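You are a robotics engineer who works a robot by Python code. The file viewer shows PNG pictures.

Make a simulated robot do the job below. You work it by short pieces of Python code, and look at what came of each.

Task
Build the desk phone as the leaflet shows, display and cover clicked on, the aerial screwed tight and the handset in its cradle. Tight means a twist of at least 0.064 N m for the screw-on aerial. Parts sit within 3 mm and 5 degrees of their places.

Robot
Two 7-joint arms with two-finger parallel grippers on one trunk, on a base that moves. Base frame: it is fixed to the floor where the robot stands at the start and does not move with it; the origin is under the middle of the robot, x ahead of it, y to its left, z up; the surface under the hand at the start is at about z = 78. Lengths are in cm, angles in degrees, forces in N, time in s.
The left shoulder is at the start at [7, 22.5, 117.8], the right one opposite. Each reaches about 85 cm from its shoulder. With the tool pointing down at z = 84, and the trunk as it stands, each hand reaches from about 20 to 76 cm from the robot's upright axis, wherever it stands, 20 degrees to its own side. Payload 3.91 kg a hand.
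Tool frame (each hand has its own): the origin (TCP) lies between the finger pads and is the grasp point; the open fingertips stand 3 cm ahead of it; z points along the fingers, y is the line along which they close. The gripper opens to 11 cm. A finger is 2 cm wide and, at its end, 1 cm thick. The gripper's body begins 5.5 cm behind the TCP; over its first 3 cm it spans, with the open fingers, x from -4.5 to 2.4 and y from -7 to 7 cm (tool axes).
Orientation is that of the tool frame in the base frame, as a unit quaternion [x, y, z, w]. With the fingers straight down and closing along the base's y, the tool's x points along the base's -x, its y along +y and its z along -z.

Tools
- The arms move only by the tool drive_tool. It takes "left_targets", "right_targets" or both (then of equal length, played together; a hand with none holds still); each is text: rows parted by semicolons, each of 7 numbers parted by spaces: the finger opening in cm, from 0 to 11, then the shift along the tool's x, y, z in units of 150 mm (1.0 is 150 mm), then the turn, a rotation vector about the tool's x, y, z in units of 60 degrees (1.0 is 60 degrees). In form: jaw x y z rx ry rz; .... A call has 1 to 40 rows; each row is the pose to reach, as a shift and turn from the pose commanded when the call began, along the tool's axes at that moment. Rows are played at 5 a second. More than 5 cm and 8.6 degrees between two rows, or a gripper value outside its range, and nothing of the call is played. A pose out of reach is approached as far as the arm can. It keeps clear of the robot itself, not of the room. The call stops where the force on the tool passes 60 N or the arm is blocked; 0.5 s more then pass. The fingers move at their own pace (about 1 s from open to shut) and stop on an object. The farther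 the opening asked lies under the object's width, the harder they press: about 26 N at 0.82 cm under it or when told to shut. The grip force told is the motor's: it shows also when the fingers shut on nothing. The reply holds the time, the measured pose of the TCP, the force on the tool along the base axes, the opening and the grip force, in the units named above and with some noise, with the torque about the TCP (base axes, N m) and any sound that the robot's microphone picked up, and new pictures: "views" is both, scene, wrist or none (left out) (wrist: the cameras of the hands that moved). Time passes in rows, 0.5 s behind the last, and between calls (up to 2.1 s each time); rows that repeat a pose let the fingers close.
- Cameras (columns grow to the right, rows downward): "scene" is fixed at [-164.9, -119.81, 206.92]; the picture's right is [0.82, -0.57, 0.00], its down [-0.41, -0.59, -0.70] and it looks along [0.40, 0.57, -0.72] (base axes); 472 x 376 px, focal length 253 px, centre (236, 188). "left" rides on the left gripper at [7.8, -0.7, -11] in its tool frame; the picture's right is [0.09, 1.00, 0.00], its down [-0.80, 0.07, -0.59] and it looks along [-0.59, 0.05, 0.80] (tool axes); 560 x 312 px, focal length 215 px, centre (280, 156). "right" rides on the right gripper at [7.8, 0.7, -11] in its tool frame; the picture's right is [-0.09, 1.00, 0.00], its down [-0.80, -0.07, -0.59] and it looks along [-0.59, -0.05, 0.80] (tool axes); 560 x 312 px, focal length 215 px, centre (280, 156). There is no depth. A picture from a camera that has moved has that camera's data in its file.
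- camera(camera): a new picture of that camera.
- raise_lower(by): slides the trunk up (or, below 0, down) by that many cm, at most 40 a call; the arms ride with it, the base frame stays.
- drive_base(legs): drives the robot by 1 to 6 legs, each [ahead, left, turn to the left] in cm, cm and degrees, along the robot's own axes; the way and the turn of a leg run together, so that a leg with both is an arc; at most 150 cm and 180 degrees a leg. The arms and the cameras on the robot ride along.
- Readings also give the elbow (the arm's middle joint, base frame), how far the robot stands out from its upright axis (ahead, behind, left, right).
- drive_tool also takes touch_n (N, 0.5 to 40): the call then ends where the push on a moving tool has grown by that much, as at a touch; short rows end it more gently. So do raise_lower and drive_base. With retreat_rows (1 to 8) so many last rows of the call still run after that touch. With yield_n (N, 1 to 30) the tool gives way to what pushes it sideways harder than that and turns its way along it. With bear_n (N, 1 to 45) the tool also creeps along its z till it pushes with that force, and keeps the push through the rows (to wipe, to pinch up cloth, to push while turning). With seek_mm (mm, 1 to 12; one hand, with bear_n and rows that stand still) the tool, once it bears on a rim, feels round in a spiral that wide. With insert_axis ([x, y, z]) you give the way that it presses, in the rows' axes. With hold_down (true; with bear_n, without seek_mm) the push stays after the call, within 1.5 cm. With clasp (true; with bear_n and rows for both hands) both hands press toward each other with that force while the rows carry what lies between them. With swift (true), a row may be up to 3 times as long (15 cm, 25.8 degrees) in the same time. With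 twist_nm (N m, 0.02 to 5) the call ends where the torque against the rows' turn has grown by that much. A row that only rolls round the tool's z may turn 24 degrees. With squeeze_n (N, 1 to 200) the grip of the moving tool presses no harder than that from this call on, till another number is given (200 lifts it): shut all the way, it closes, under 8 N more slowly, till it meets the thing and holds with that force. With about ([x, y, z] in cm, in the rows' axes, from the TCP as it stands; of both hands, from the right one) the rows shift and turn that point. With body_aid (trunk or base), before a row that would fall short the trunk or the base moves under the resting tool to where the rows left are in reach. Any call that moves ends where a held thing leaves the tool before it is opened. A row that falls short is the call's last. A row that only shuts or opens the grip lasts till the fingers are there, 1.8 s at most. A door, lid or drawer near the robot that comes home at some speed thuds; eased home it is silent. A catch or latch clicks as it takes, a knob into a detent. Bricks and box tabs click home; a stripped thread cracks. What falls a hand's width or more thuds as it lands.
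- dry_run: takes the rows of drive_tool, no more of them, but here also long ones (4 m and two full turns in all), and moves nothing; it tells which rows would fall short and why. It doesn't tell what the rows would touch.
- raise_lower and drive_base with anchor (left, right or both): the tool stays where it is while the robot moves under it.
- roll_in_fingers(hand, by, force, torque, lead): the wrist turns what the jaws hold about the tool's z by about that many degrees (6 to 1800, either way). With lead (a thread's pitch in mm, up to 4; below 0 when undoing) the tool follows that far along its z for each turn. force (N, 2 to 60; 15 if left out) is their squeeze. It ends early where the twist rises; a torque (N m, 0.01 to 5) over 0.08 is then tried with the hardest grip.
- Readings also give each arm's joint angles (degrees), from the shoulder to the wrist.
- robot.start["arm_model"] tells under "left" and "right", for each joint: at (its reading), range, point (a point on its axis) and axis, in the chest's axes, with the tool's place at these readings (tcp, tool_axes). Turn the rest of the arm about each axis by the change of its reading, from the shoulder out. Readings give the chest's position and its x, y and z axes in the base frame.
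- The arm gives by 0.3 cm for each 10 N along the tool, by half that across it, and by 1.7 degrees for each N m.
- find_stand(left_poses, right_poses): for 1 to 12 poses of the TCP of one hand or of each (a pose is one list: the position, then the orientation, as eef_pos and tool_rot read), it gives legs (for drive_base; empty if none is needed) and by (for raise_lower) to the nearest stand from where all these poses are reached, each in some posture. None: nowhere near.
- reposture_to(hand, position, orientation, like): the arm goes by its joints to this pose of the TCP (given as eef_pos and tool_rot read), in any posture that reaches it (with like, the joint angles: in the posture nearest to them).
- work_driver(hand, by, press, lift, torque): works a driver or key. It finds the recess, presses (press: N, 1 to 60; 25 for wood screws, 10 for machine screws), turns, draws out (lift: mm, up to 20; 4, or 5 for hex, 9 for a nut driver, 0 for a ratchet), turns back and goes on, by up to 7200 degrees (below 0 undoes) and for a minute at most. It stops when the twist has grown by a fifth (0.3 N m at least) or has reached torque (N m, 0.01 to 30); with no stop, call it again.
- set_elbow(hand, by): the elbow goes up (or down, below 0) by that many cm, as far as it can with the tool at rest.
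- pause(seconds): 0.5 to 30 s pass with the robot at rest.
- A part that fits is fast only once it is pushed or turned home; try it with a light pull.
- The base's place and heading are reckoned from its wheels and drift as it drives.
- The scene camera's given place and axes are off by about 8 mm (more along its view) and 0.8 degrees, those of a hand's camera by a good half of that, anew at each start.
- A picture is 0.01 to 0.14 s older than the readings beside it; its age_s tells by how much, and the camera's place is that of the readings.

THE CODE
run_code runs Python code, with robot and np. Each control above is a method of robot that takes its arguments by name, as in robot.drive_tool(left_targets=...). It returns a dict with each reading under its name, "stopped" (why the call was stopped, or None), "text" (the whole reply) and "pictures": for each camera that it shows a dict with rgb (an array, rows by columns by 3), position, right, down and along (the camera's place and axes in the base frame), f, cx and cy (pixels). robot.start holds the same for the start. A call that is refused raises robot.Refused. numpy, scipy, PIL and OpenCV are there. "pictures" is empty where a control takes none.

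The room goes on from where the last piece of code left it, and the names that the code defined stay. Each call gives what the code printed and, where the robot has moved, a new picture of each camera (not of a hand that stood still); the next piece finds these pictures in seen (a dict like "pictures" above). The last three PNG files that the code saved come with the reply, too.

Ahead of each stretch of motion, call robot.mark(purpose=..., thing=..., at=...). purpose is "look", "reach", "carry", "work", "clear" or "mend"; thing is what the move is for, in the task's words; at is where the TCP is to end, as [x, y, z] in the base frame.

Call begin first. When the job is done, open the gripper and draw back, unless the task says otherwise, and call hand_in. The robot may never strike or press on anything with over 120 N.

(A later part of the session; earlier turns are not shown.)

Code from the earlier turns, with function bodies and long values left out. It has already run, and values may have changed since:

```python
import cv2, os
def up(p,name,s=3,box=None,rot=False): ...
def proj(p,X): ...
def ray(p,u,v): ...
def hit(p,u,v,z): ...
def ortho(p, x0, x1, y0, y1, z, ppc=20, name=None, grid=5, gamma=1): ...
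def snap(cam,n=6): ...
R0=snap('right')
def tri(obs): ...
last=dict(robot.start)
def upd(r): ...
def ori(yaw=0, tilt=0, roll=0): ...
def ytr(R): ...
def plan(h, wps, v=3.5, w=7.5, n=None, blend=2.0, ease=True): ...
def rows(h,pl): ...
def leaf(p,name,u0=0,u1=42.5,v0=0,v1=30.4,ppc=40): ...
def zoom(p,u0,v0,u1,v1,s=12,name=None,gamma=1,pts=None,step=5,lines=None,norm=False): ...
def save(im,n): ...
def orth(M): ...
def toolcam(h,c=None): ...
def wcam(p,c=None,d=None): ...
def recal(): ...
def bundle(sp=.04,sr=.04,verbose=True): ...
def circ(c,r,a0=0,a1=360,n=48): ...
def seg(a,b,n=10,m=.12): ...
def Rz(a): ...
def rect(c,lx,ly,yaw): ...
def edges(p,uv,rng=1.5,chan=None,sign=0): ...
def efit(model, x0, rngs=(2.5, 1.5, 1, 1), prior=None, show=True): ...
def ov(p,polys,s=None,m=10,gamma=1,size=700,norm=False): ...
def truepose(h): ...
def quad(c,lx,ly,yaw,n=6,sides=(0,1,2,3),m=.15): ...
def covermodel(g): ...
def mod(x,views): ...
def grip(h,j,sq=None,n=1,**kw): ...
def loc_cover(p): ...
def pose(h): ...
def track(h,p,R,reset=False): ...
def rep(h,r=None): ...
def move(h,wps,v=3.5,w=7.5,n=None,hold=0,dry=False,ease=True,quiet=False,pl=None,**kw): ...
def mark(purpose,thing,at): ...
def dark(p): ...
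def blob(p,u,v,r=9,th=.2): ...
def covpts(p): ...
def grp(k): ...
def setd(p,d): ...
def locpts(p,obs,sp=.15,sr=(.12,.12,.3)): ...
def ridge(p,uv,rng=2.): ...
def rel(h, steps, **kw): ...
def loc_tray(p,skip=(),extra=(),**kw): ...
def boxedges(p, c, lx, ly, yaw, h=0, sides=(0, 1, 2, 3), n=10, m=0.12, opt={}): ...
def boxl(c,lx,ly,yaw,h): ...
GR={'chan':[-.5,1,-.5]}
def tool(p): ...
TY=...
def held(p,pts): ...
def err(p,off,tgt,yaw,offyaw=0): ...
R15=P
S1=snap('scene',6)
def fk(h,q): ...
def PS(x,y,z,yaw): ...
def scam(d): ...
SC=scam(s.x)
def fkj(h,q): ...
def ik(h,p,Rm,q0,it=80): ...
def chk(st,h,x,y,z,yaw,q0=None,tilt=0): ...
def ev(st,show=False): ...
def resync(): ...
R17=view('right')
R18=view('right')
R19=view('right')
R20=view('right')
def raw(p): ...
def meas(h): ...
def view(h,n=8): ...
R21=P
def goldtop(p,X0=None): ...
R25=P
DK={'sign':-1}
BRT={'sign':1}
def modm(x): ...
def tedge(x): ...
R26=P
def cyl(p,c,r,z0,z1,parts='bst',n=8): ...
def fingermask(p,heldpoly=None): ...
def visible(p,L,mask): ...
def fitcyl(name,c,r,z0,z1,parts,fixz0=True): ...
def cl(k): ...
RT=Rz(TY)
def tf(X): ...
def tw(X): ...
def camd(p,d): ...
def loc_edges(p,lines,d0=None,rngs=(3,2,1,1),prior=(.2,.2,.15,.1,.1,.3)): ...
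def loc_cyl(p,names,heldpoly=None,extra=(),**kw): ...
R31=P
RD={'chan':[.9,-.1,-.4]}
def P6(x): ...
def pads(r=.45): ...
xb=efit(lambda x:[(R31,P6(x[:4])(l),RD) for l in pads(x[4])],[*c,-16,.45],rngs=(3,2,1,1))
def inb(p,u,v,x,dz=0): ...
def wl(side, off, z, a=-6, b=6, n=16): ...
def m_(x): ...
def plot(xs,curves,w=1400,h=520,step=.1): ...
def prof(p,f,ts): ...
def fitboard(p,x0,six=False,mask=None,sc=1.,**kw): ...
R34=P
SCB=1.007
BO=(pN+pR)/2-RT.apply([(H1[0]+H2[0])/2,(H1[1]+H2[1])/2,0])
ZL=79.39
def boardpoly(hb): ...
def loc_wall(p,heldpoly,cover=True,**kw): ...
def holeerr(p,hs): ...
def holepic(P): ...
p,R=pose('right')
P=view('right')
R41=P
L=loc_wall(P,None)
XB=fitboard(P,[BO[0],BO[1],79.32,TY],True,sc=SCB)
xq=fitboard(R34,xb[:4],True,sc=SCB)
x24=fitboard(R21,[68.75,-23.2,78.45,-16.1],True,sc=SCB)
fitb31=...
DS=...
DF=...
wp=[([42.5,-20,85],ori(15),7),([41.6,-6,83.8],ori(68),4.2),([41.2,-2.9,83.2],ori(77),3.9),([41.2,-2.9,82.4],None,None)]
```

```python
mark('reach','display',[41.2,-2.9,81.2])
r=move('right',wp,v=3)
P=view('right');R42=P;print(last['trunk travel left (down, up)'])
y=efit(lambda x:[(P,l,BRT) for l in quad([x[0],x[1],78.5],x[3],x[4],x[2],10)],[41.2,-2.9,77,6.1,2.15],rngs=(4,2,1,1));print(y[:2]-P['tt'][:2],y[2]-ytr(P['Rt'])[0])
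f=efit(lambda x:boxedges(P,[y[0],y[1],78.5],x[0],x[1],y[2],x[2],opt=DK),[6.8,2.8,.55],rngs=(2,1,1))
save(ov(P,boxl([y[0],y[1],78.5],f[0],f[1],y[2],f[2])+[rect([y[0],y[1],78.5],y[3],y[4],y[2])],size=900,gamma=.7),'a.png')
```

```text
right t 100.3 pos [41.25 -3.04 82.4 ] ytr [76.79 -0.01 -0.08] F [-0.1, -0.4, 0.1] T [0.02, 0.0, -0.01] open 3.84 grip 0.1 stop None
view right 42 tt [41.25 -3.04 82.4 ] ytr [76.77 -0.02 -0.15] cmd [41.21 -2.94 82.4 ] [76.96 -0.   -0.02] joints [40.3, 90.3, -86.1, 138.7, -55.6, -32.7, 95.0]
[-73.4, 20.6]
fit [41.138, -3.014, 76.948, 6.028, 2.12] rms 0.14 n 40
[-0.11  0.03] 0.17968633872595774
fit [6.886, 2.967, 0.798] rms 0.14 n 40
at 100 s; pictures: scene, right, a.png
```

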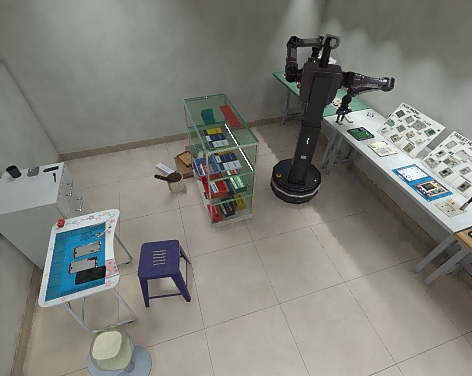

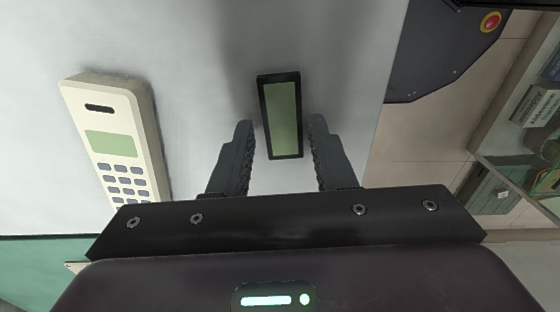

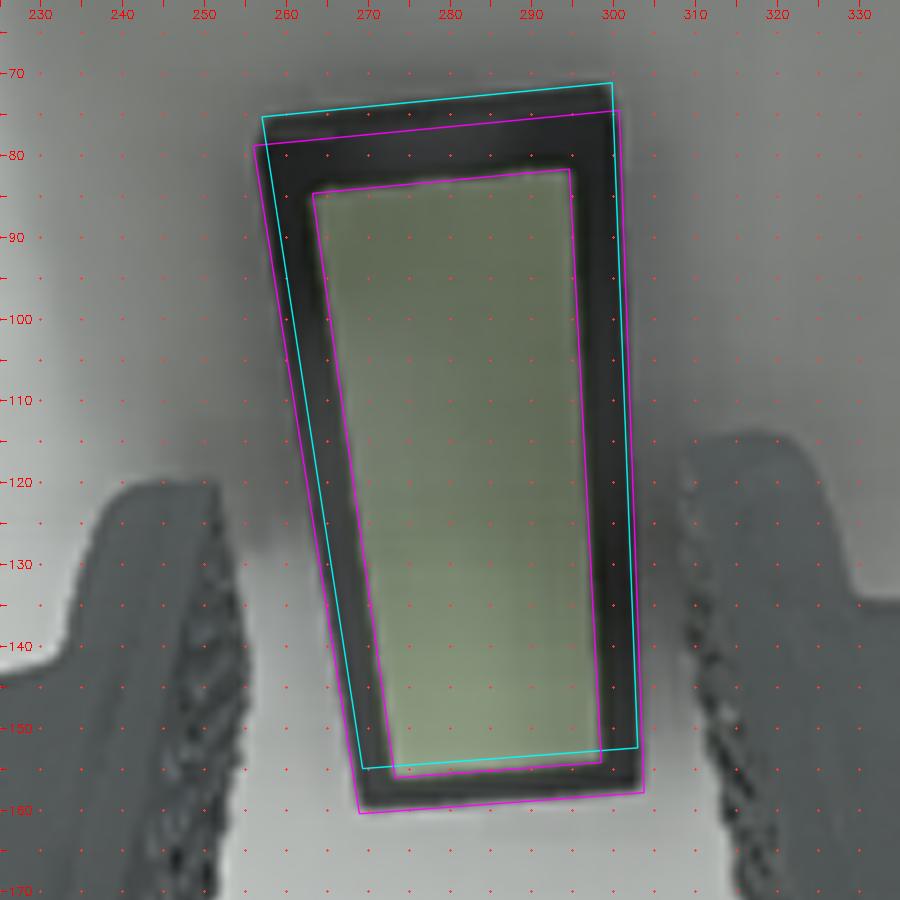

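```python
r=rel('right',[(-.09,0,-1.18,.1)],v=.35,touch_n=4)
grip('right',0,200)
P=view('right');R43=P;T=tool(P)
def fitdisp(T,x0,six=False):
    return efit(lambda x:[(T,P6(x)(l),BRT) for l in quad([0,0,0],6.03,2.12,0,10)],list(x0)+[0,0]*(six and len(x0)==4),rngs=(2,1,1))
hd=fitdisp(T,[0,0,-2.72,0])
f=efit(lambda x:boxedges(T,hd[:3],x[0],2.95,hd[3],x[1],opt=DK,sides=(0,2)),[6.85,.6],rngs=(2,1,1))
DP=P6(XB)([7.046,0,0]);print(DP)
p,R=pose('right')
wp=[(p+[0,-.1,2],None,None),([42,-7,84.3],None,None),([45.2,-28,85.8],ori(74.5),None),([DP[0]+.05,DP[1]+.1,85.2],ori(XB[3]+90-hd[3]-.15),None)]
mark('carry','display',[DP[0],DP[1],82.6])
r=move('right',wp,v=2.8)
P=view('right');R44=P;hd=fitdisp(tool(P),hd)
up(P,'a.png',3,rot=True)
```

```text
right t 101.7 pos [41.16 -2.81 81.32] ytr [76.64  0.06 -0.02] F [-0.3, -0.2, -0.1] T [0.0, 0.01, -0.03] open 3.84 grip 0.0 stop None
right t 102.7 pos [41.08 -2.94 81.27] ytr [77.23 -0.06 -0.06] F [-0.1, 0.2, 0.0] T [0.01, 0.02, -0.01] open 2.93 grip 26.0 stop None
   >> left_mean force: [-0.04, 0.14, -0.1] | right_mean force: [0.18, 0.03, -0.06]
view right 43 tt [41.08 -2.94 81.27] ytr [77.24 -0.04 -0.04] cmd [41.13 -2.91 81.24] [76.99  0.01 -0.02] joints [39.0, 88.7, -87.0, 136.8, -53.3, -33.8, 93.0]
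fit [-0.041, -0.001, -2.687, -0.035] rms 0.1 n 40
fit [6.892, 0.813] rms 0.11 n 20
[ 45.5  -30.53  79.31]
right t 105.5 pos [ 45.64 -30.52  85.16] ytr [74.13 -0.    0.15] F [-0.4, 0.1, 0.3] T [0.02, 0.02, -0.02] open 2.93 grip 26.2 stop None
view right 44 tt [ 45.64 -30.52  85.16] ytr [74.14  0.02  0.13] cmd [ 45.57 -30.45  85.19] [74.   -0.    0.02] joints [34.7, 131.0, -109.3, 121.9, -19.4, 2.8, 45.2]
fit [-0.047, 0.001, -2.685, -0.089] rms 0.11 n 40
at 105 s; pictures: scene, right, a.png
```

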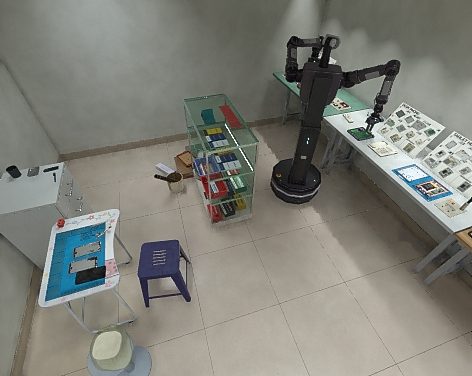

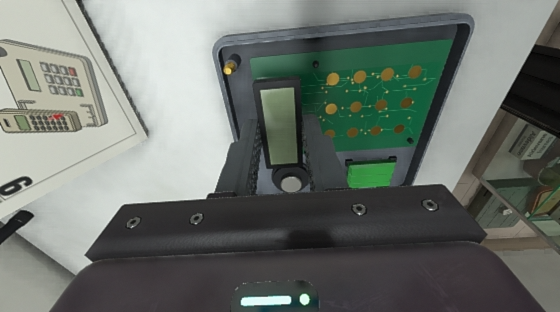

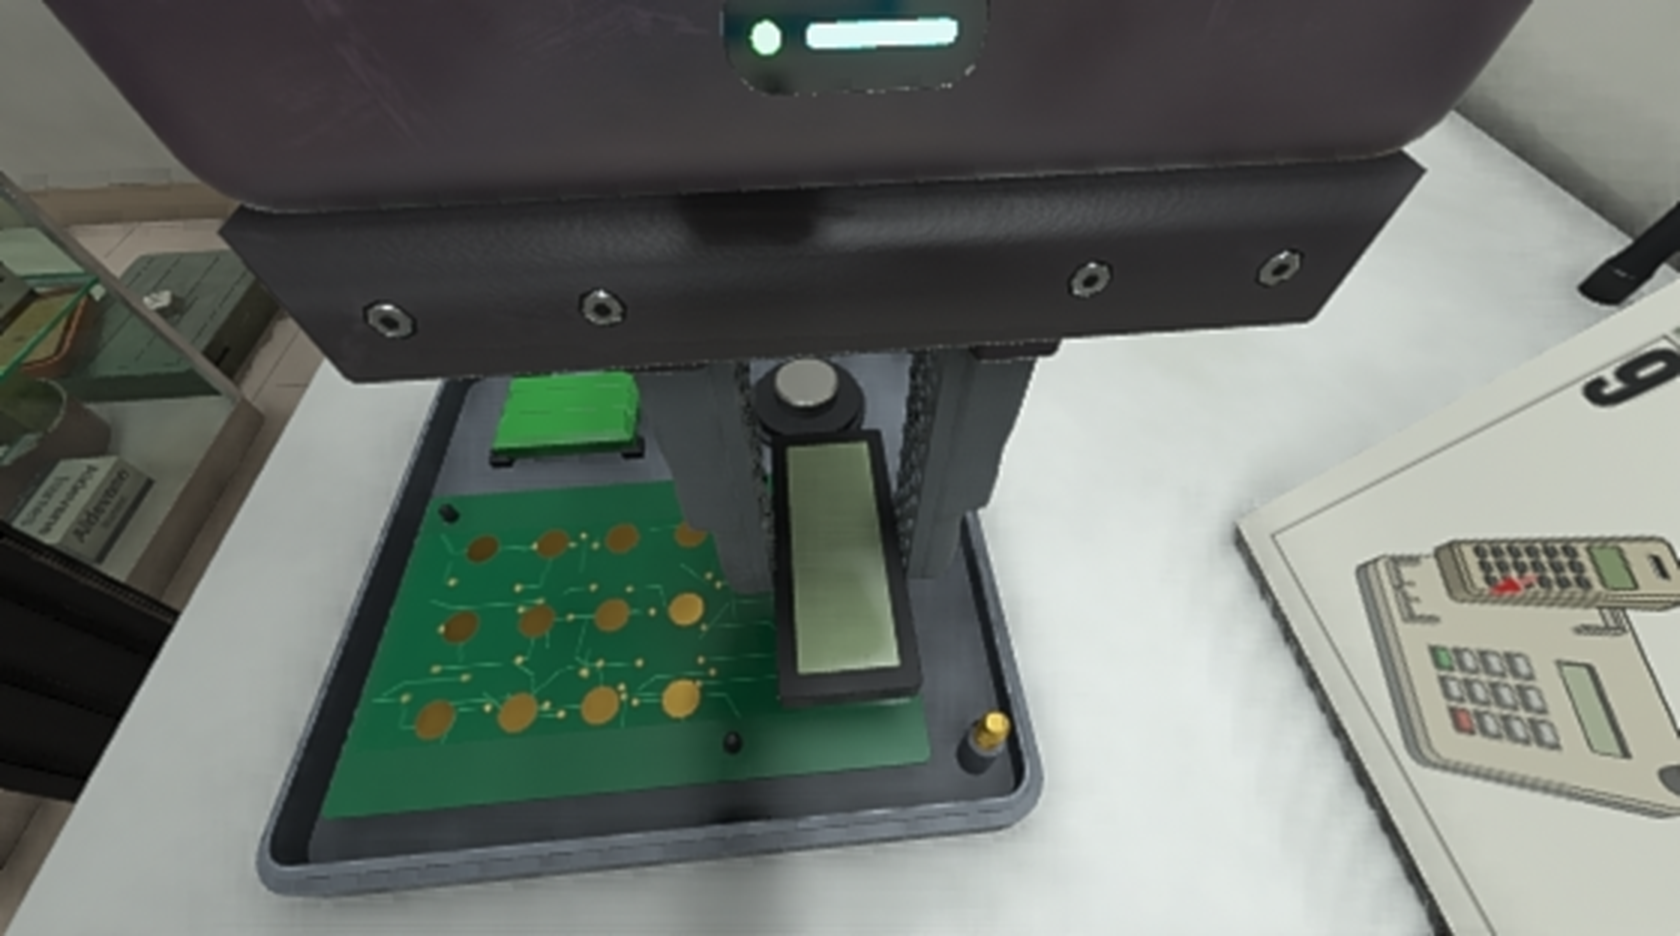

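```python
def loc_board(p,heldpoly):
    m=fingermask(p,heldpoly);Bx=P6(XB[:4]);L=[(Bx(l*SCB),RD) for l in pads(.465) if visible(p,Bx(l*SCB),m)]
    o=rect([1.955,0,0],13.98,8.77,0)
    for a in range(4):
        l=Bx(seg(o[1]+(o[2]-o[1])*a/4,o[1]+(o[2]-o[1])*(a+1)/4,8))
        if visible(p,l,m):L.append((l,GR))
    loc_edges(p,L)
off=[.04,0,-3.37];dpoly=np.vstack([rect([.04,0,z],7.1,3.1,0) for z in(-2.8,-3.4)])
loc_board(R44,dpoly);e,dy,zb=err(R44,off,DP,XB[3]+90,-.06)
r=rel('right',[(*e,(79.8-zb)*.6,dy),(*e,79.8-zb,dy)],v=.7)
P=view('right');R45=P;loc_board(P,dpoly);e,dy,zb=err(P,off,DP,XB[3]+90,-.06)
save(ov(P,[held(P,rect(off,6.92,2.98,0)),(P6(XB)(rect([7.046,0,0],2.98,6.92,0)),1)],gamma=.6,m=25,size=900),'a.png')
```

```text
fit [-0.031, -0.101, -0.105, -0.012, 0.075, 0.373] rms 0.3 n 178
  tt [ 45.58 -30.58  85.08] [74.52 -0.01  0.2 ]
err [-0.08  0.01] dyaw -0.37 bottom z 81.71
right t 106.5 pos [ 45.53 -30.41  83.31] ytr [73.61 -0.06  0.22] F [0.1, -0.3, -0.6] T [-0.01, 0.0, 0.01] open 2.93 grip 25.8 stop None
view right 45 tt [ 45.53 -30.41  83.31] ytr [73.59 -0.01  0.21] cmd [ 45.49 -30.43  83.29] [73.62 -0.01  0.06] joints [35.7, 127.4, -111.7, 120.0, -17.6, 1.1, 46.0]
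fit [-0.103, -0.07, -0.098, -0.02, 0.139, 0.461] rms 0.3 n 176
  tt [ 45.49 -30.5   83.23] [74.05 -0.06  0.34]
err [ 0.03 -0.07] dyaw 0.1 bottom z 79.86
at 106 s; pictures: scene, right, a.png
```

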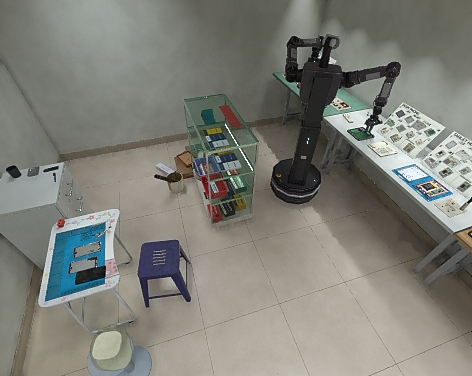

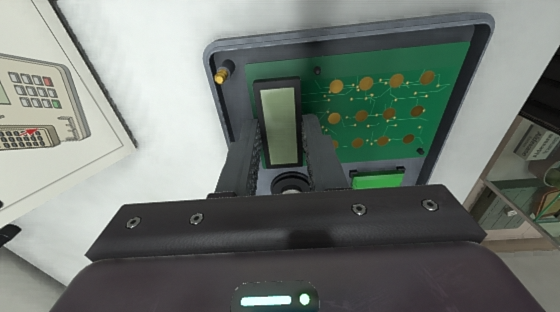

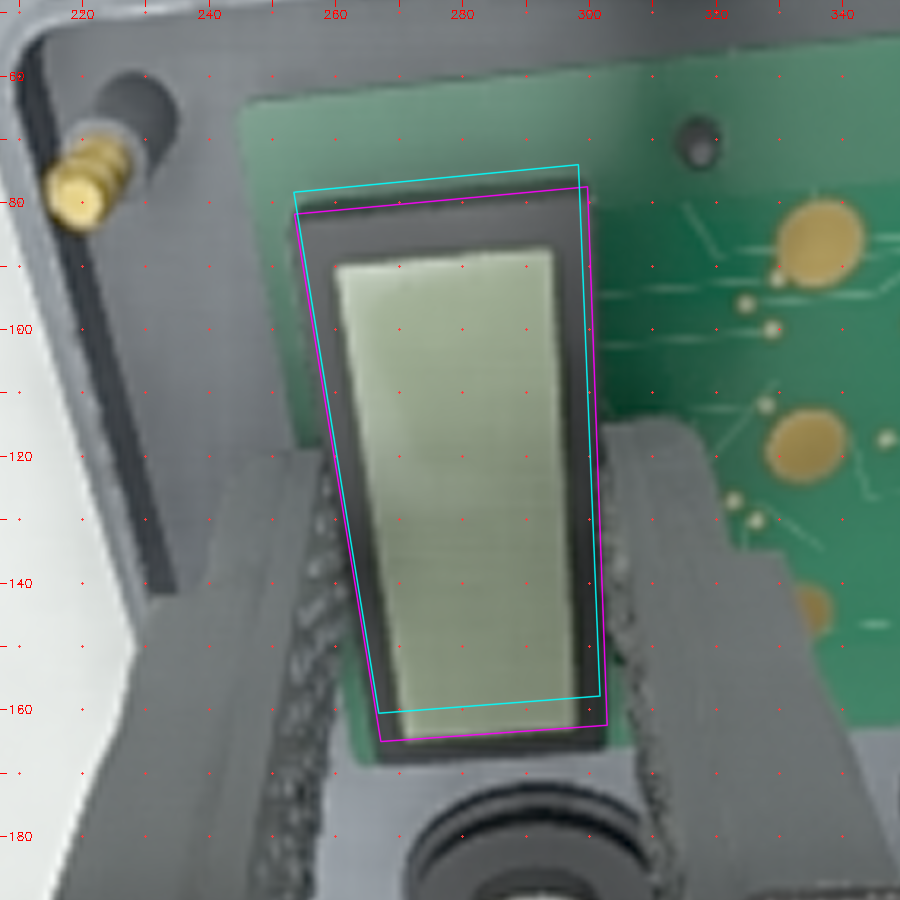

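```python
mark('work','display',[DP[0],DP[1],82.6])
r=rel('right',[(.03,-.02,-.2),(.03,-.02,-1.25)],v=.16,touch_n=16)
print([ (k,v) for k,v in r.items() if not k.startswith(('left','right','text','pict','chest'))])
P=view('right');R46=P;hd2=fitdisp(tool(P),hd);loc_board(P,dpoly);e,dy,zb=err(P,[0,0,-3.37],DP,XB[3]+90,-.06)
save(ov(P,[(P6(XB)(rect([7.046,0,0],2.98,6.92,0)),1)],gamma=.6,m=25,size=900),'a.png')
```

```text
right t 109.0 pos [ 45.66 -30.58  82.73] ytr [73.6  -0.13  0.04] F [0.5, -1.4, 1.1] T [-0.06, -0.04, 0.0] open 2.93 grip 26.3 stop stopped in row 10 (right hand): the force on the tool changed by as much as was asked; the commanded pose now lies on the row's line, as far along as the tool got
   >> heard: snap | stopped in row 10 (right hand): the force on the tool changed by as much as was asked; the commanded pose now lies on the row's line, as far along as the tool got
[('stopped', "stopped in row 10 (right hand): the force on the tool changed by as much as was asked; the commanded pose now lies on the row's line, as far along as the tool got"), ('t', 109.0), ('trunk travel left (down, up)', [-73.4, 20.6]), ('robot x, y, heading', [6.31, 4.27, 42.9]), ('stands out', [57.8, 26.5, 32.2, 58.6]), ('heard', 'snap'), ('stopped in row 10 (right hand)', "the force on the tool changed by as much as was asked; the commanded pose now lies on the row's line, as far along as the tool got")]
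view right 46 tt [ 45.66 -30.58  82.73] ytr [73.56  0.    0.03] cmd [ 45.66 -30.58  82.73] [73.61 -0.07  0.05] joints [35.8, 126.1, -112.3, 119.0, -17.0, 0.8, 46.2]
fit [-0.049, 0.002, -2.679, -0.099] rms 0.11 n 40
fit [-0.115, 0.172, -0.111, -0.015, 0.071, 0.986] rms 0.36 n 166
  tt [ 45.48 -30.44  82.63] [74.54 -0.03  0.1 ]
err [ 0.03 -0.09] dyaw -0.4 bottom z 79.26
at 109 s; pictures: scene, right, a.png
```

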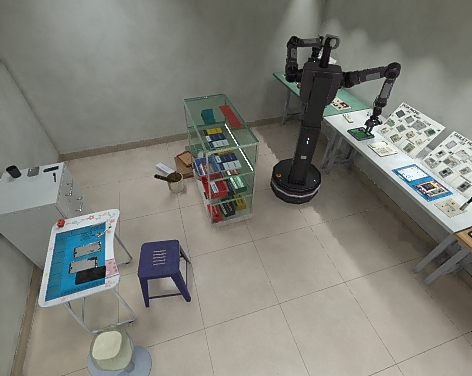

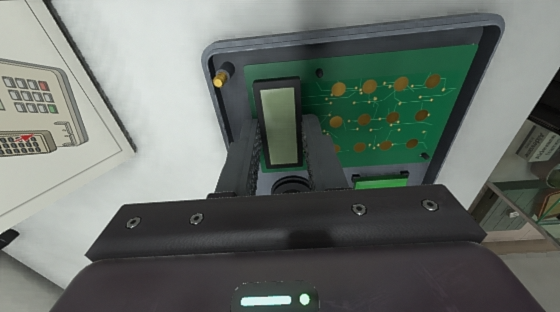

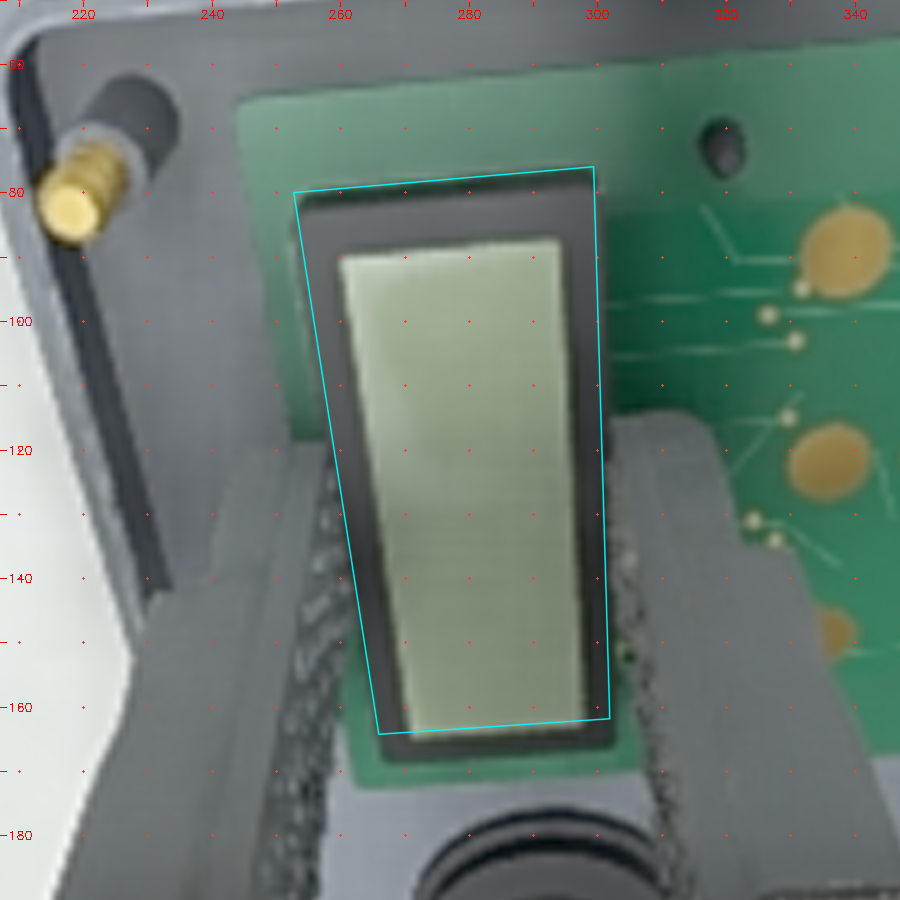

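```python
r=rel('right',[(0,0,.22)],n=2,ease=False)
P=view('right');R47=P
def shift(a,b,box):
    u0,v0,u1,v1=box;g=lambda p:np.asarray(p['rgb'],np.float32).mean(-1)
    Wm=np.array([[1,0,u0],[0,1,v0]],np.float32)
    cc,Wm=cv2.findTransformECC(g(a)[v0:v1,u0:u1].copy(),g(b),Wm,cv2.MOTION_TRANSLATION,(3,100,1e-5),None,3);return np.round(Wm[:,2]-[u0,v0],2)
print('board',shift(R46,R47,(326,80,380,130)),'stud',shift(R46,R47,(208,58,238,90)))
```

```text
right t 109.6 pos [ 45.54 -30.45  82.83] ytr [73.66 -0.06  0.22] F [-0.8, -0.5, -0.4] T [-0.01, -0.03, 0.06] open 2.93 grip 26.5 stop None
view right 47 tt [ 45.54 -30.45  82.83] ytr [73.69 -0.01  0.2 ] cmd [ 45.6  -30.52  82.89] [73.63 -0.07  0.1 ] joints [35.7, 126.3, -112.1, 119.3, -17.1, 0.9, 46.1]
board [-0.01 -0.02] stud [-0.15 -1.68]
at 110 s; pictures: scene
```

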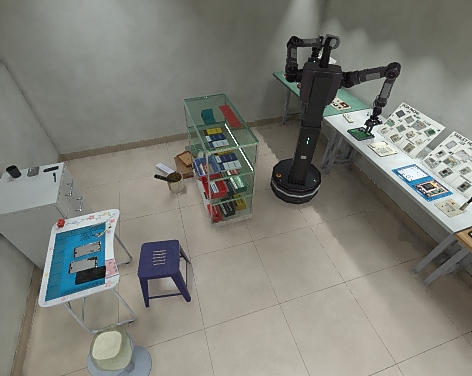

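```python
mark('clear','display',[46,-30,86])
p,R=pose('right')
r=move('right',None,pl=[(p-[0,0,.12],R,0),(p-[0,0,.21],R,0),(p-[0,0,.21],R,3.7)])
save(np.vstack([np.hstack([zoom(R17,95,100,205,195,7.5),zoom(R18,60,140,185,248,825/125+1e-6)[:712,:825]]),np.hstack([zoom(R34,400,95,550,195,5.5),zoom(R19,45,145,195,245,5.5)])]),'a.png')
```

```text
right t 110.8 pos [ 45.59 -30.51  82.65] ytr [73.63 -0.15  0.17] F [-0.1, 0.3, -0.9] T [0.01, -0.01, -0.01] open 3.73 grip 0.1 stop None
at 111 s; pictures: scene, right, a.png
```

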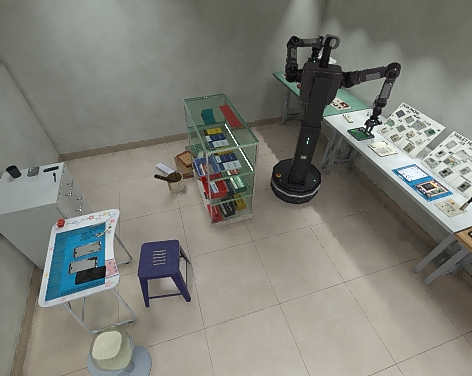

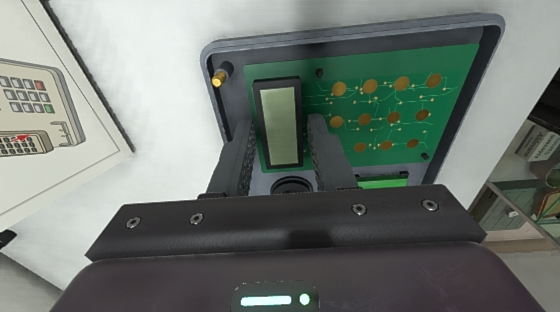

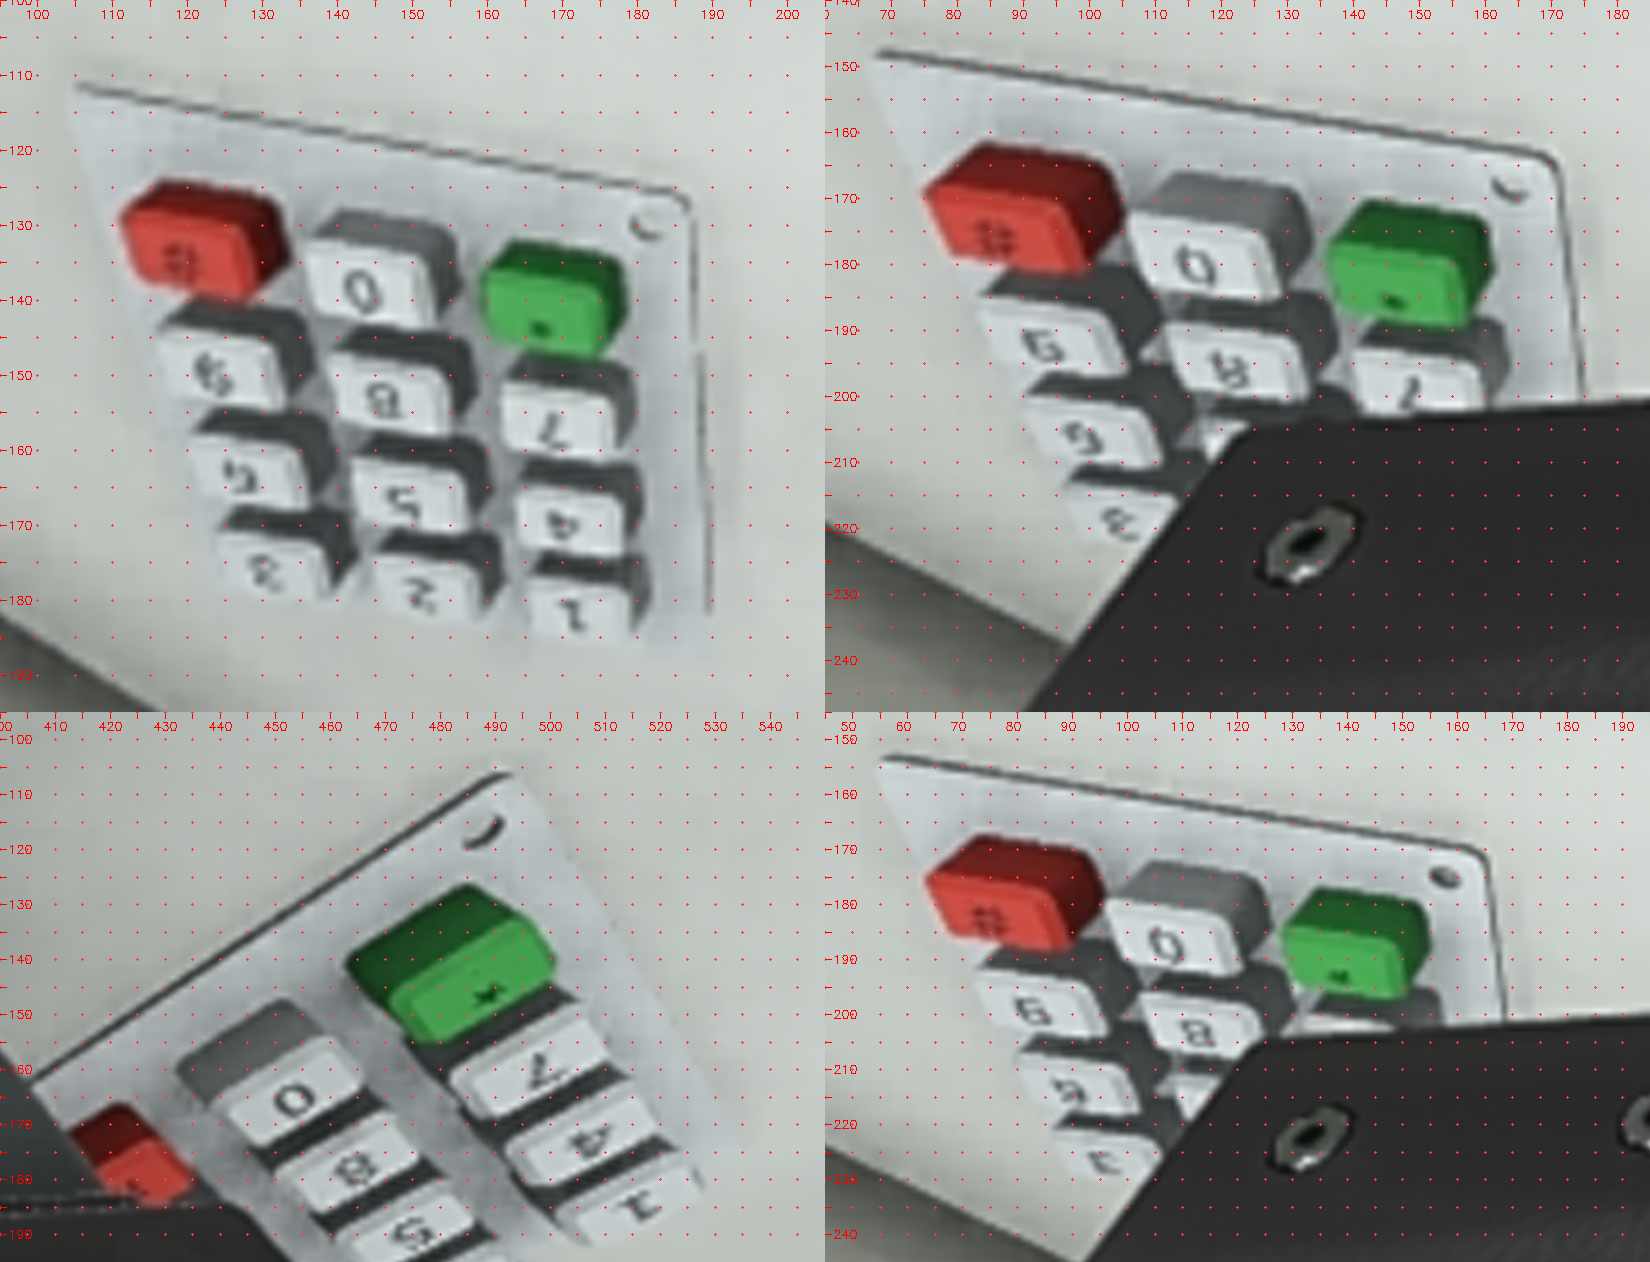

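```python
hk=np.mean([hit(R17,181.3,130,78.05),hit(R34,487.5,116,78.05),hit(R19,157.7,174.8,78.05)],0)
a=hit(R17,105,111.5,78);b=hit(R17,184,125.3,78);ky=np.degrees(np.arctan2(-(b-a)[0],(b-a)[1]))
KC=hk+Rz(ky).apply([4.23,-3.62,0]);print(hk,ky,KC,tri([(R17,167.2,143.7),(R34,488.6,146.2),(R19,138.5,193)]))
p,R=pose('right')
wp=[(p+[0,0,2.4],None,None),([49,-28.5,88],ori(70),4.5),([KC[0]-1.5,KC[1]-.8,91],ori(ky),7.7)]
move('right',wp,dry=True);move('right',wp+[([KC[0],KC[1],81.3],None,None)],dry=True)
for dz in(6,3,0,-3,-6):
  for z in(91+dz-6,81.3):
    q,e,m=chk((6.5,4.6,43.4,dz),'right',KC[0],KC[1],z,ky,q0=[20,100,-60,70,-60,20,100]);print(dz,z,np.round(q),round(e,1),round(m))
```

```text
[75.   -9.89 78.05] 28.673295726558734 [ 80.45 -11.04  78.05] (array([ 76.77, -10.28,  79.13]), [array([-0. , -0.2]), array([0.6, 0.7]), array([ 0.4, -0.5])])
14 every row is in reach
16 every row is in reach
6 91 [  98.   73. -118.   58.  -74.   13.   91.] 0.0 10
6 81.3 [ 59.  65. -77.  43. -71.   3.  81.] 0.0 13
3 88 [  98.   73. -118.   58.  -74.   13.   91.] 0.0 10
3 81.3 [ 69.  69. -89.  49. -71.   6.  85.] 0.0 13
0 85 [  98.   73. -118.   58.  -74.   13.   91.] 0.0 10
0 81.3 [  81.   71. -102.   53.  -72.   10.   89.] 0.0 12
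-3 82 [  98.   73. -118.   58.  -74.   13.   91.] 0.0 10
-3 81.3 [  95.   72. -115.   57.  -74.   12.   91.] 0.0 10
-6 79 [  98.   73. -118.   58.  -74.   13.   91.] 0.0 10
-6 81.3 [ 107.   73. -126.   59.  -76.   15.   92.] 0.0 8
at 111 s; pictures: scene
```

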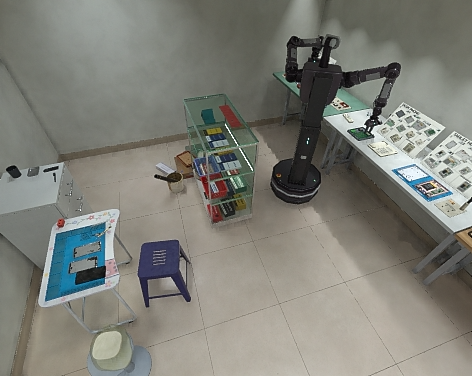

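```python
n=RT.apply([1,0,0])
zoom(S1,340,150,440,260,9,'a.png',gamma=.7,lines=[(proj(SC,[n*d+RT.apply([0,y,0]) for y in(-100,20)]),i) for i,d in enumerate((90,95,100))])
up(R31,'b.png',5,(400,120,560,300),rot=True)
```

```text
at 111 s; pictures: a.png, b.png
```

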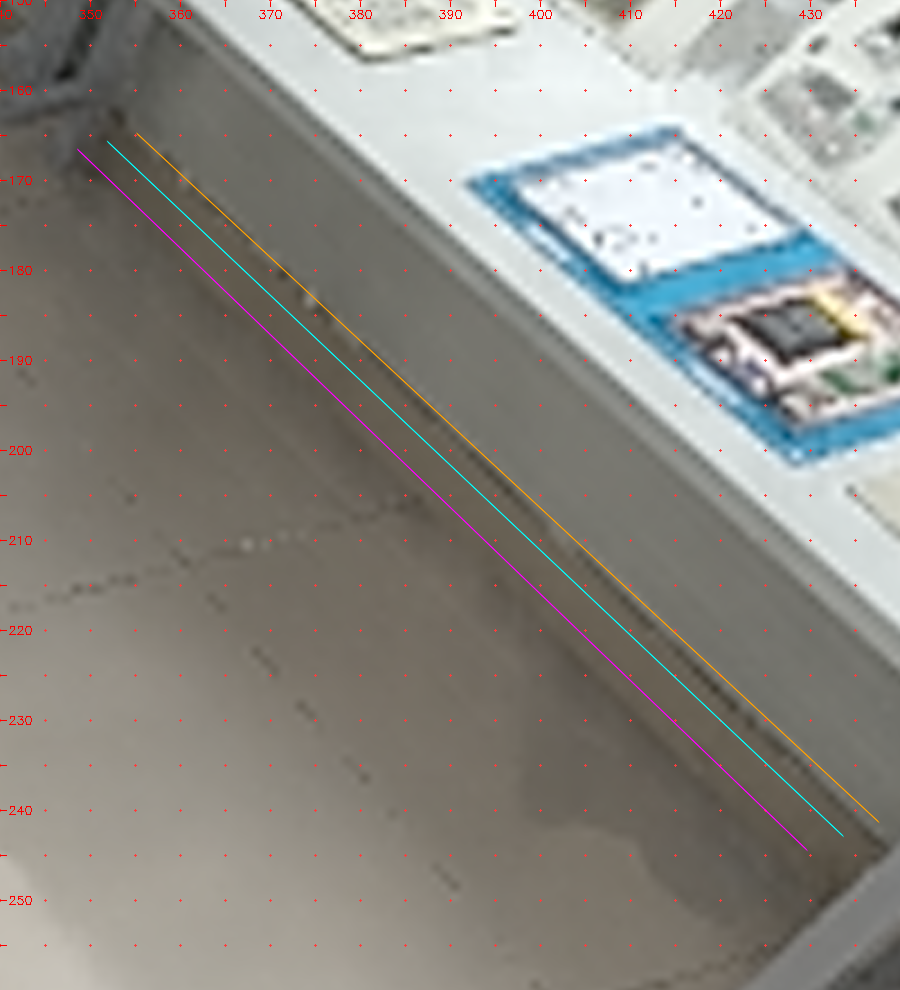

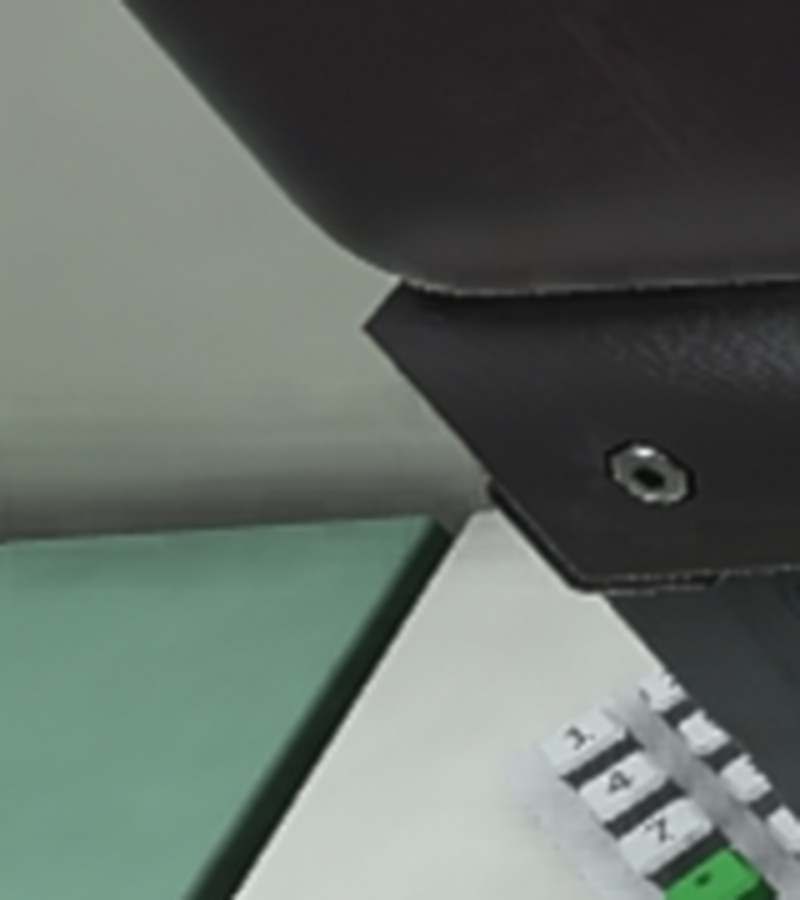

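```python
mark('reach','key mat',[KC[0],KC[1],81.4])
wp=[(p+[0,0,2.4],None,None),([49,-28.5,87],ori(70),4.5),([KC[0]-2.5,KC[1]-.5,86],ori(ky),7.7)]
r=move('right',wp)
P=view('right');R48=P
r=move('right',[([KC[0]-.2,KC[1],83.6],None,None),([KC[0],KC[1],82.8],None,None)],v=1,touch_n=5)
P=view('right');R49=P
zoom(R48,215,60,345,175,11,'a.png');zoom(R49,200,40,360,190,9,'b.png')
```

```text
right t 114.6 pos [ 77.87 -11.5   86.12] ytr [28.65  0.03 -0.02] F [0.1, 0.5, -1.1] T [0.01, 0.01, -0.02] open 7.65 grip 0.0 stop None
view right 48 tt [ 77.87 -11.5   86.12] ytr [28.71  0.08  0.07] cmd [ 77.93 -11.53  86.03] [28.67  0.01 -0.  ] joints [48.1, 76.1, -57.1, 61.7, -78.1, -4.3, 87.3]
right t 116.8 pos [ 80.45 -11.02  82.87] ytr [28.59  0.05 -0.01] F [0.1, -0.9, -0.3] T [-0.01, -0.02, 0.02] open 7.65 grip 0.0 stop None
view right 49 tt [ 80.45 -11.02  82.87] ytr [28.59  0.1  -0.01] cmd [ 80.45 -11.04  82.81] [28.66  0.01 -0.  ] joints [52.0, 66.9, -59.3, 45.3, -76.2, -6.4, 78.6]
at 117 s; pictures: scene, right, a.png, b.png
```

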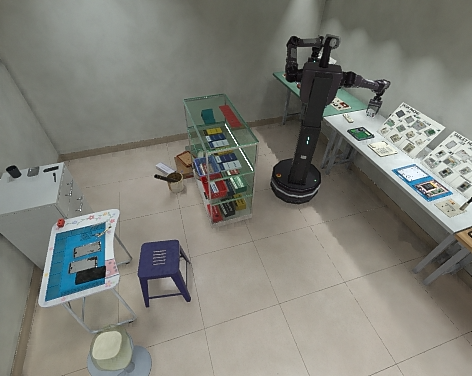

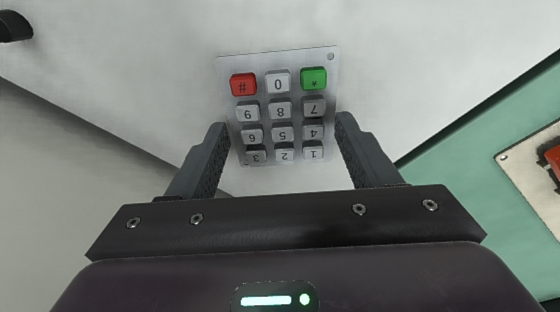

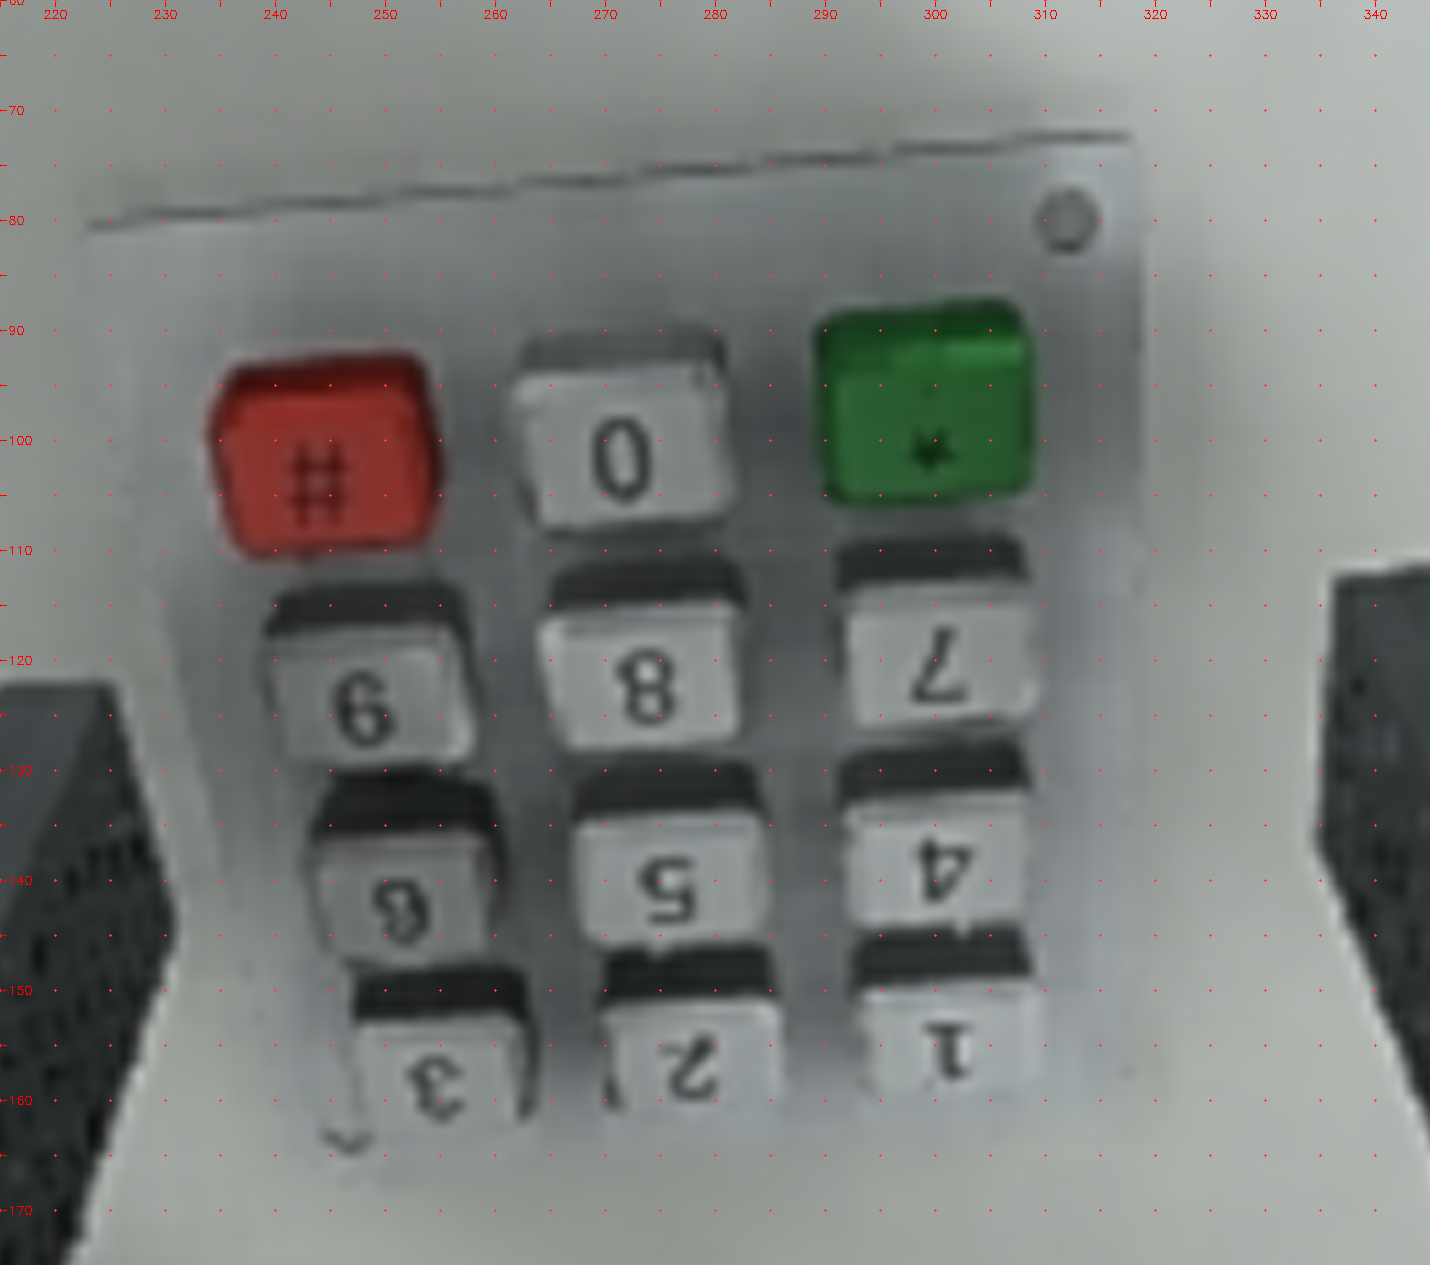

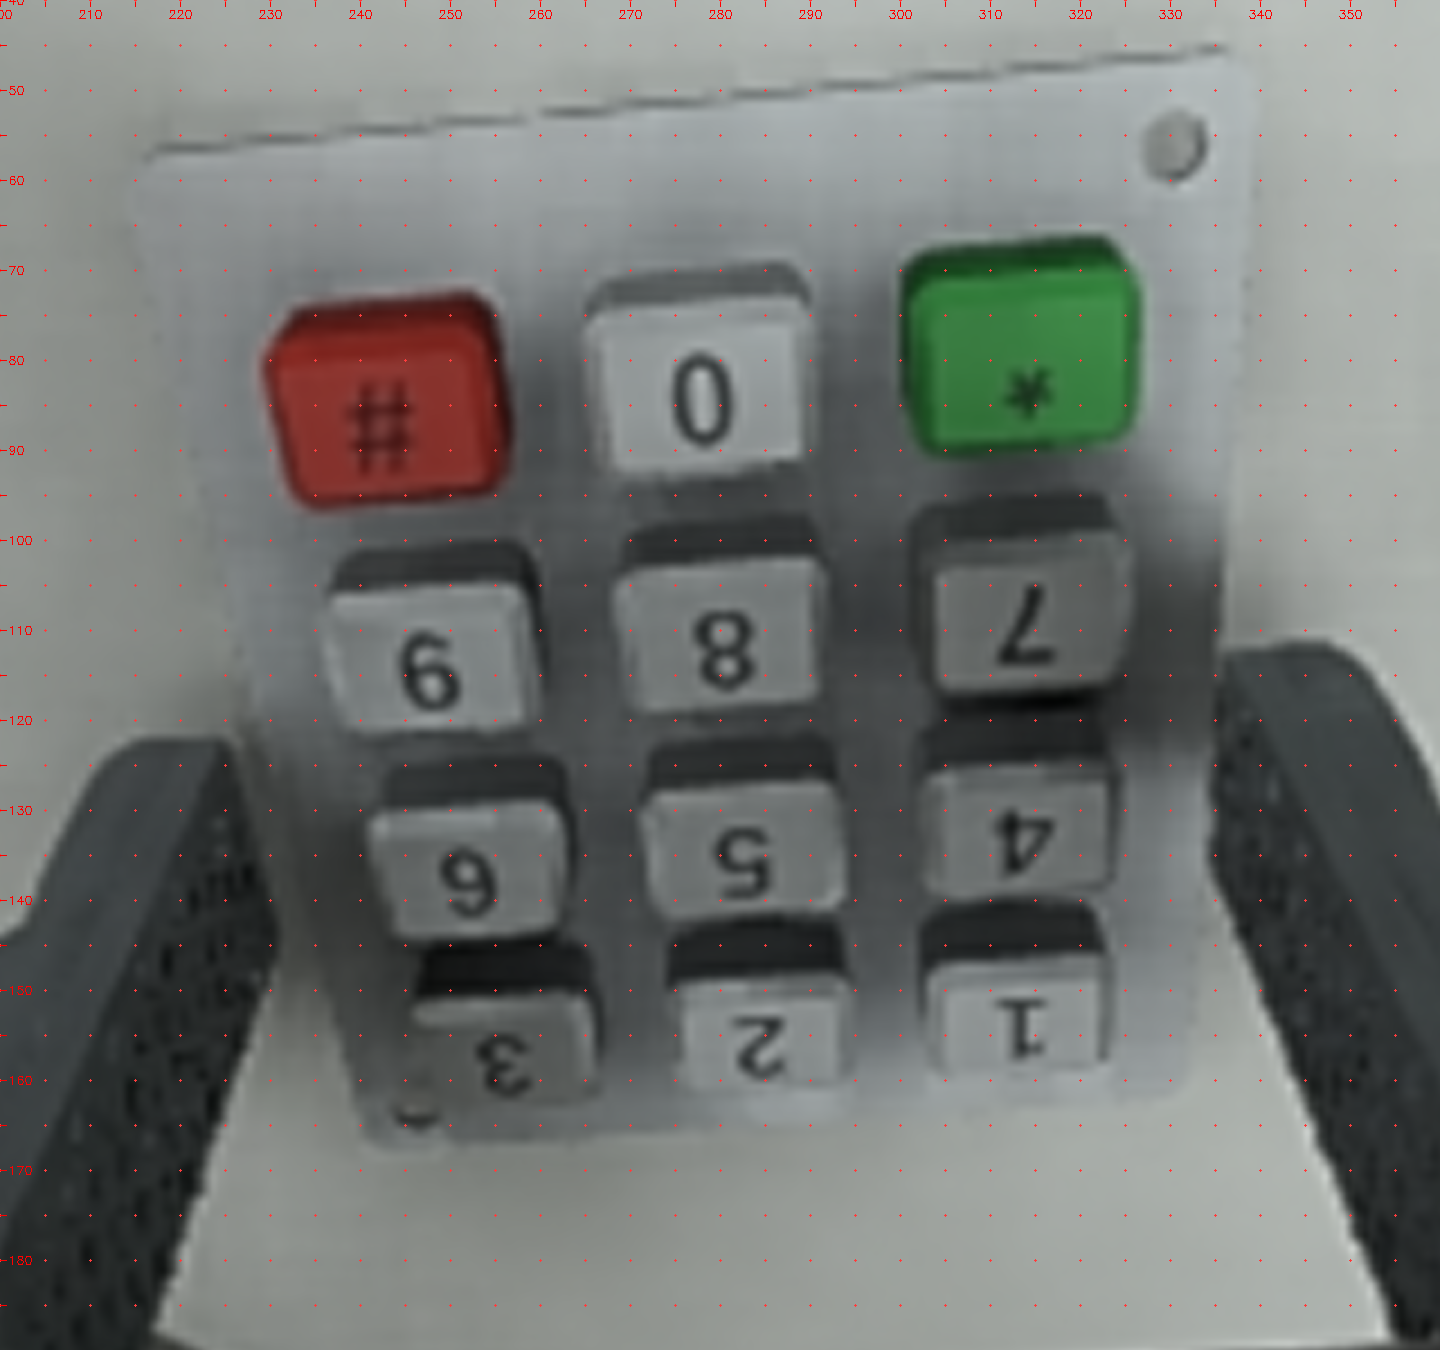

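```python
PX,PY=2*SCB,2.4*SCB
def matmodel(kx,ky_,h1,hr):
    L=[]
    for i in range(4):
        for j in range(3):
            c=np.array([(i-1.5)*PX,(j-1)*PY,0])
            if i<2:L.append((quad(c,kx,ky_,0,4,sides=(2,),m=.3)[0],DK))
            if not(i==0 and j!=1):L.append((quad(c+[0,0,h1],kx,ky_,0,4,sides=(2,),m=.3)[0],BRT))
    L.append((quad([-1.5*PX,-PY,h1],kx,ky_,0,6,sides=(1,),m=.3)[0],{'chan':[.8,-.5,-.3]}));L.append((quad([-1.5*PX,PY,h1],kx,ky_,0,6,sides=(3,),m=.3)[0],GR))
    L.append((quad([-1.5*PX,-PY,0],kx,ky_,0,6,sides=(3,),m=.3)[0],DK));L.append((quad([-1.5*PX,PY,0],kx,ky_,0,6,sides=(1,),m=.3)[0],DK))
    L.append((circ([-4.23,3.62,0],hr,360,0,n=16),DK))
    return L
h1w=hit(R49,330.6,56.4,78.05);c0=h1w+Rz(ky).apply([4.23,-3.62,0]);print(c0,Rz(-ky).apply(hit(R49,246.3,165.6,78.05)-c0))
xm=efit(lambda x:[(R49,P6(x[:4])(l),o) for l,o in matmodel(*x[4:])],[*c0,ky,1.4,1.75,.8,.27],rngs=(2,1.5,1,1))
MG=xm[4:];e=xm[:3]-R49['tt'];dy=xm[3]-ytr(R49['Rt'])[0];print(e,dy)
save(ov(R49,[P6(xm[:4])(l) for l,o in matmodel(*MG)]+[(P6(xm[:4])(circ([4.315,-3.62,0],MG[3])),1)],size=1100,m=6),'a.png')
```

```text
[ 80.49 -10.93  78.05] [ 4.49 -3.71  0.  ]
fit [80.487, -10.953, 77.983, 28.316, 1.293, 1.7, 0.866, 0.246] rms 0.14 n 104
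[ 0.04  0.07 -4.89] -0.26942172874094794
at 117 s; pictures: a.png
```

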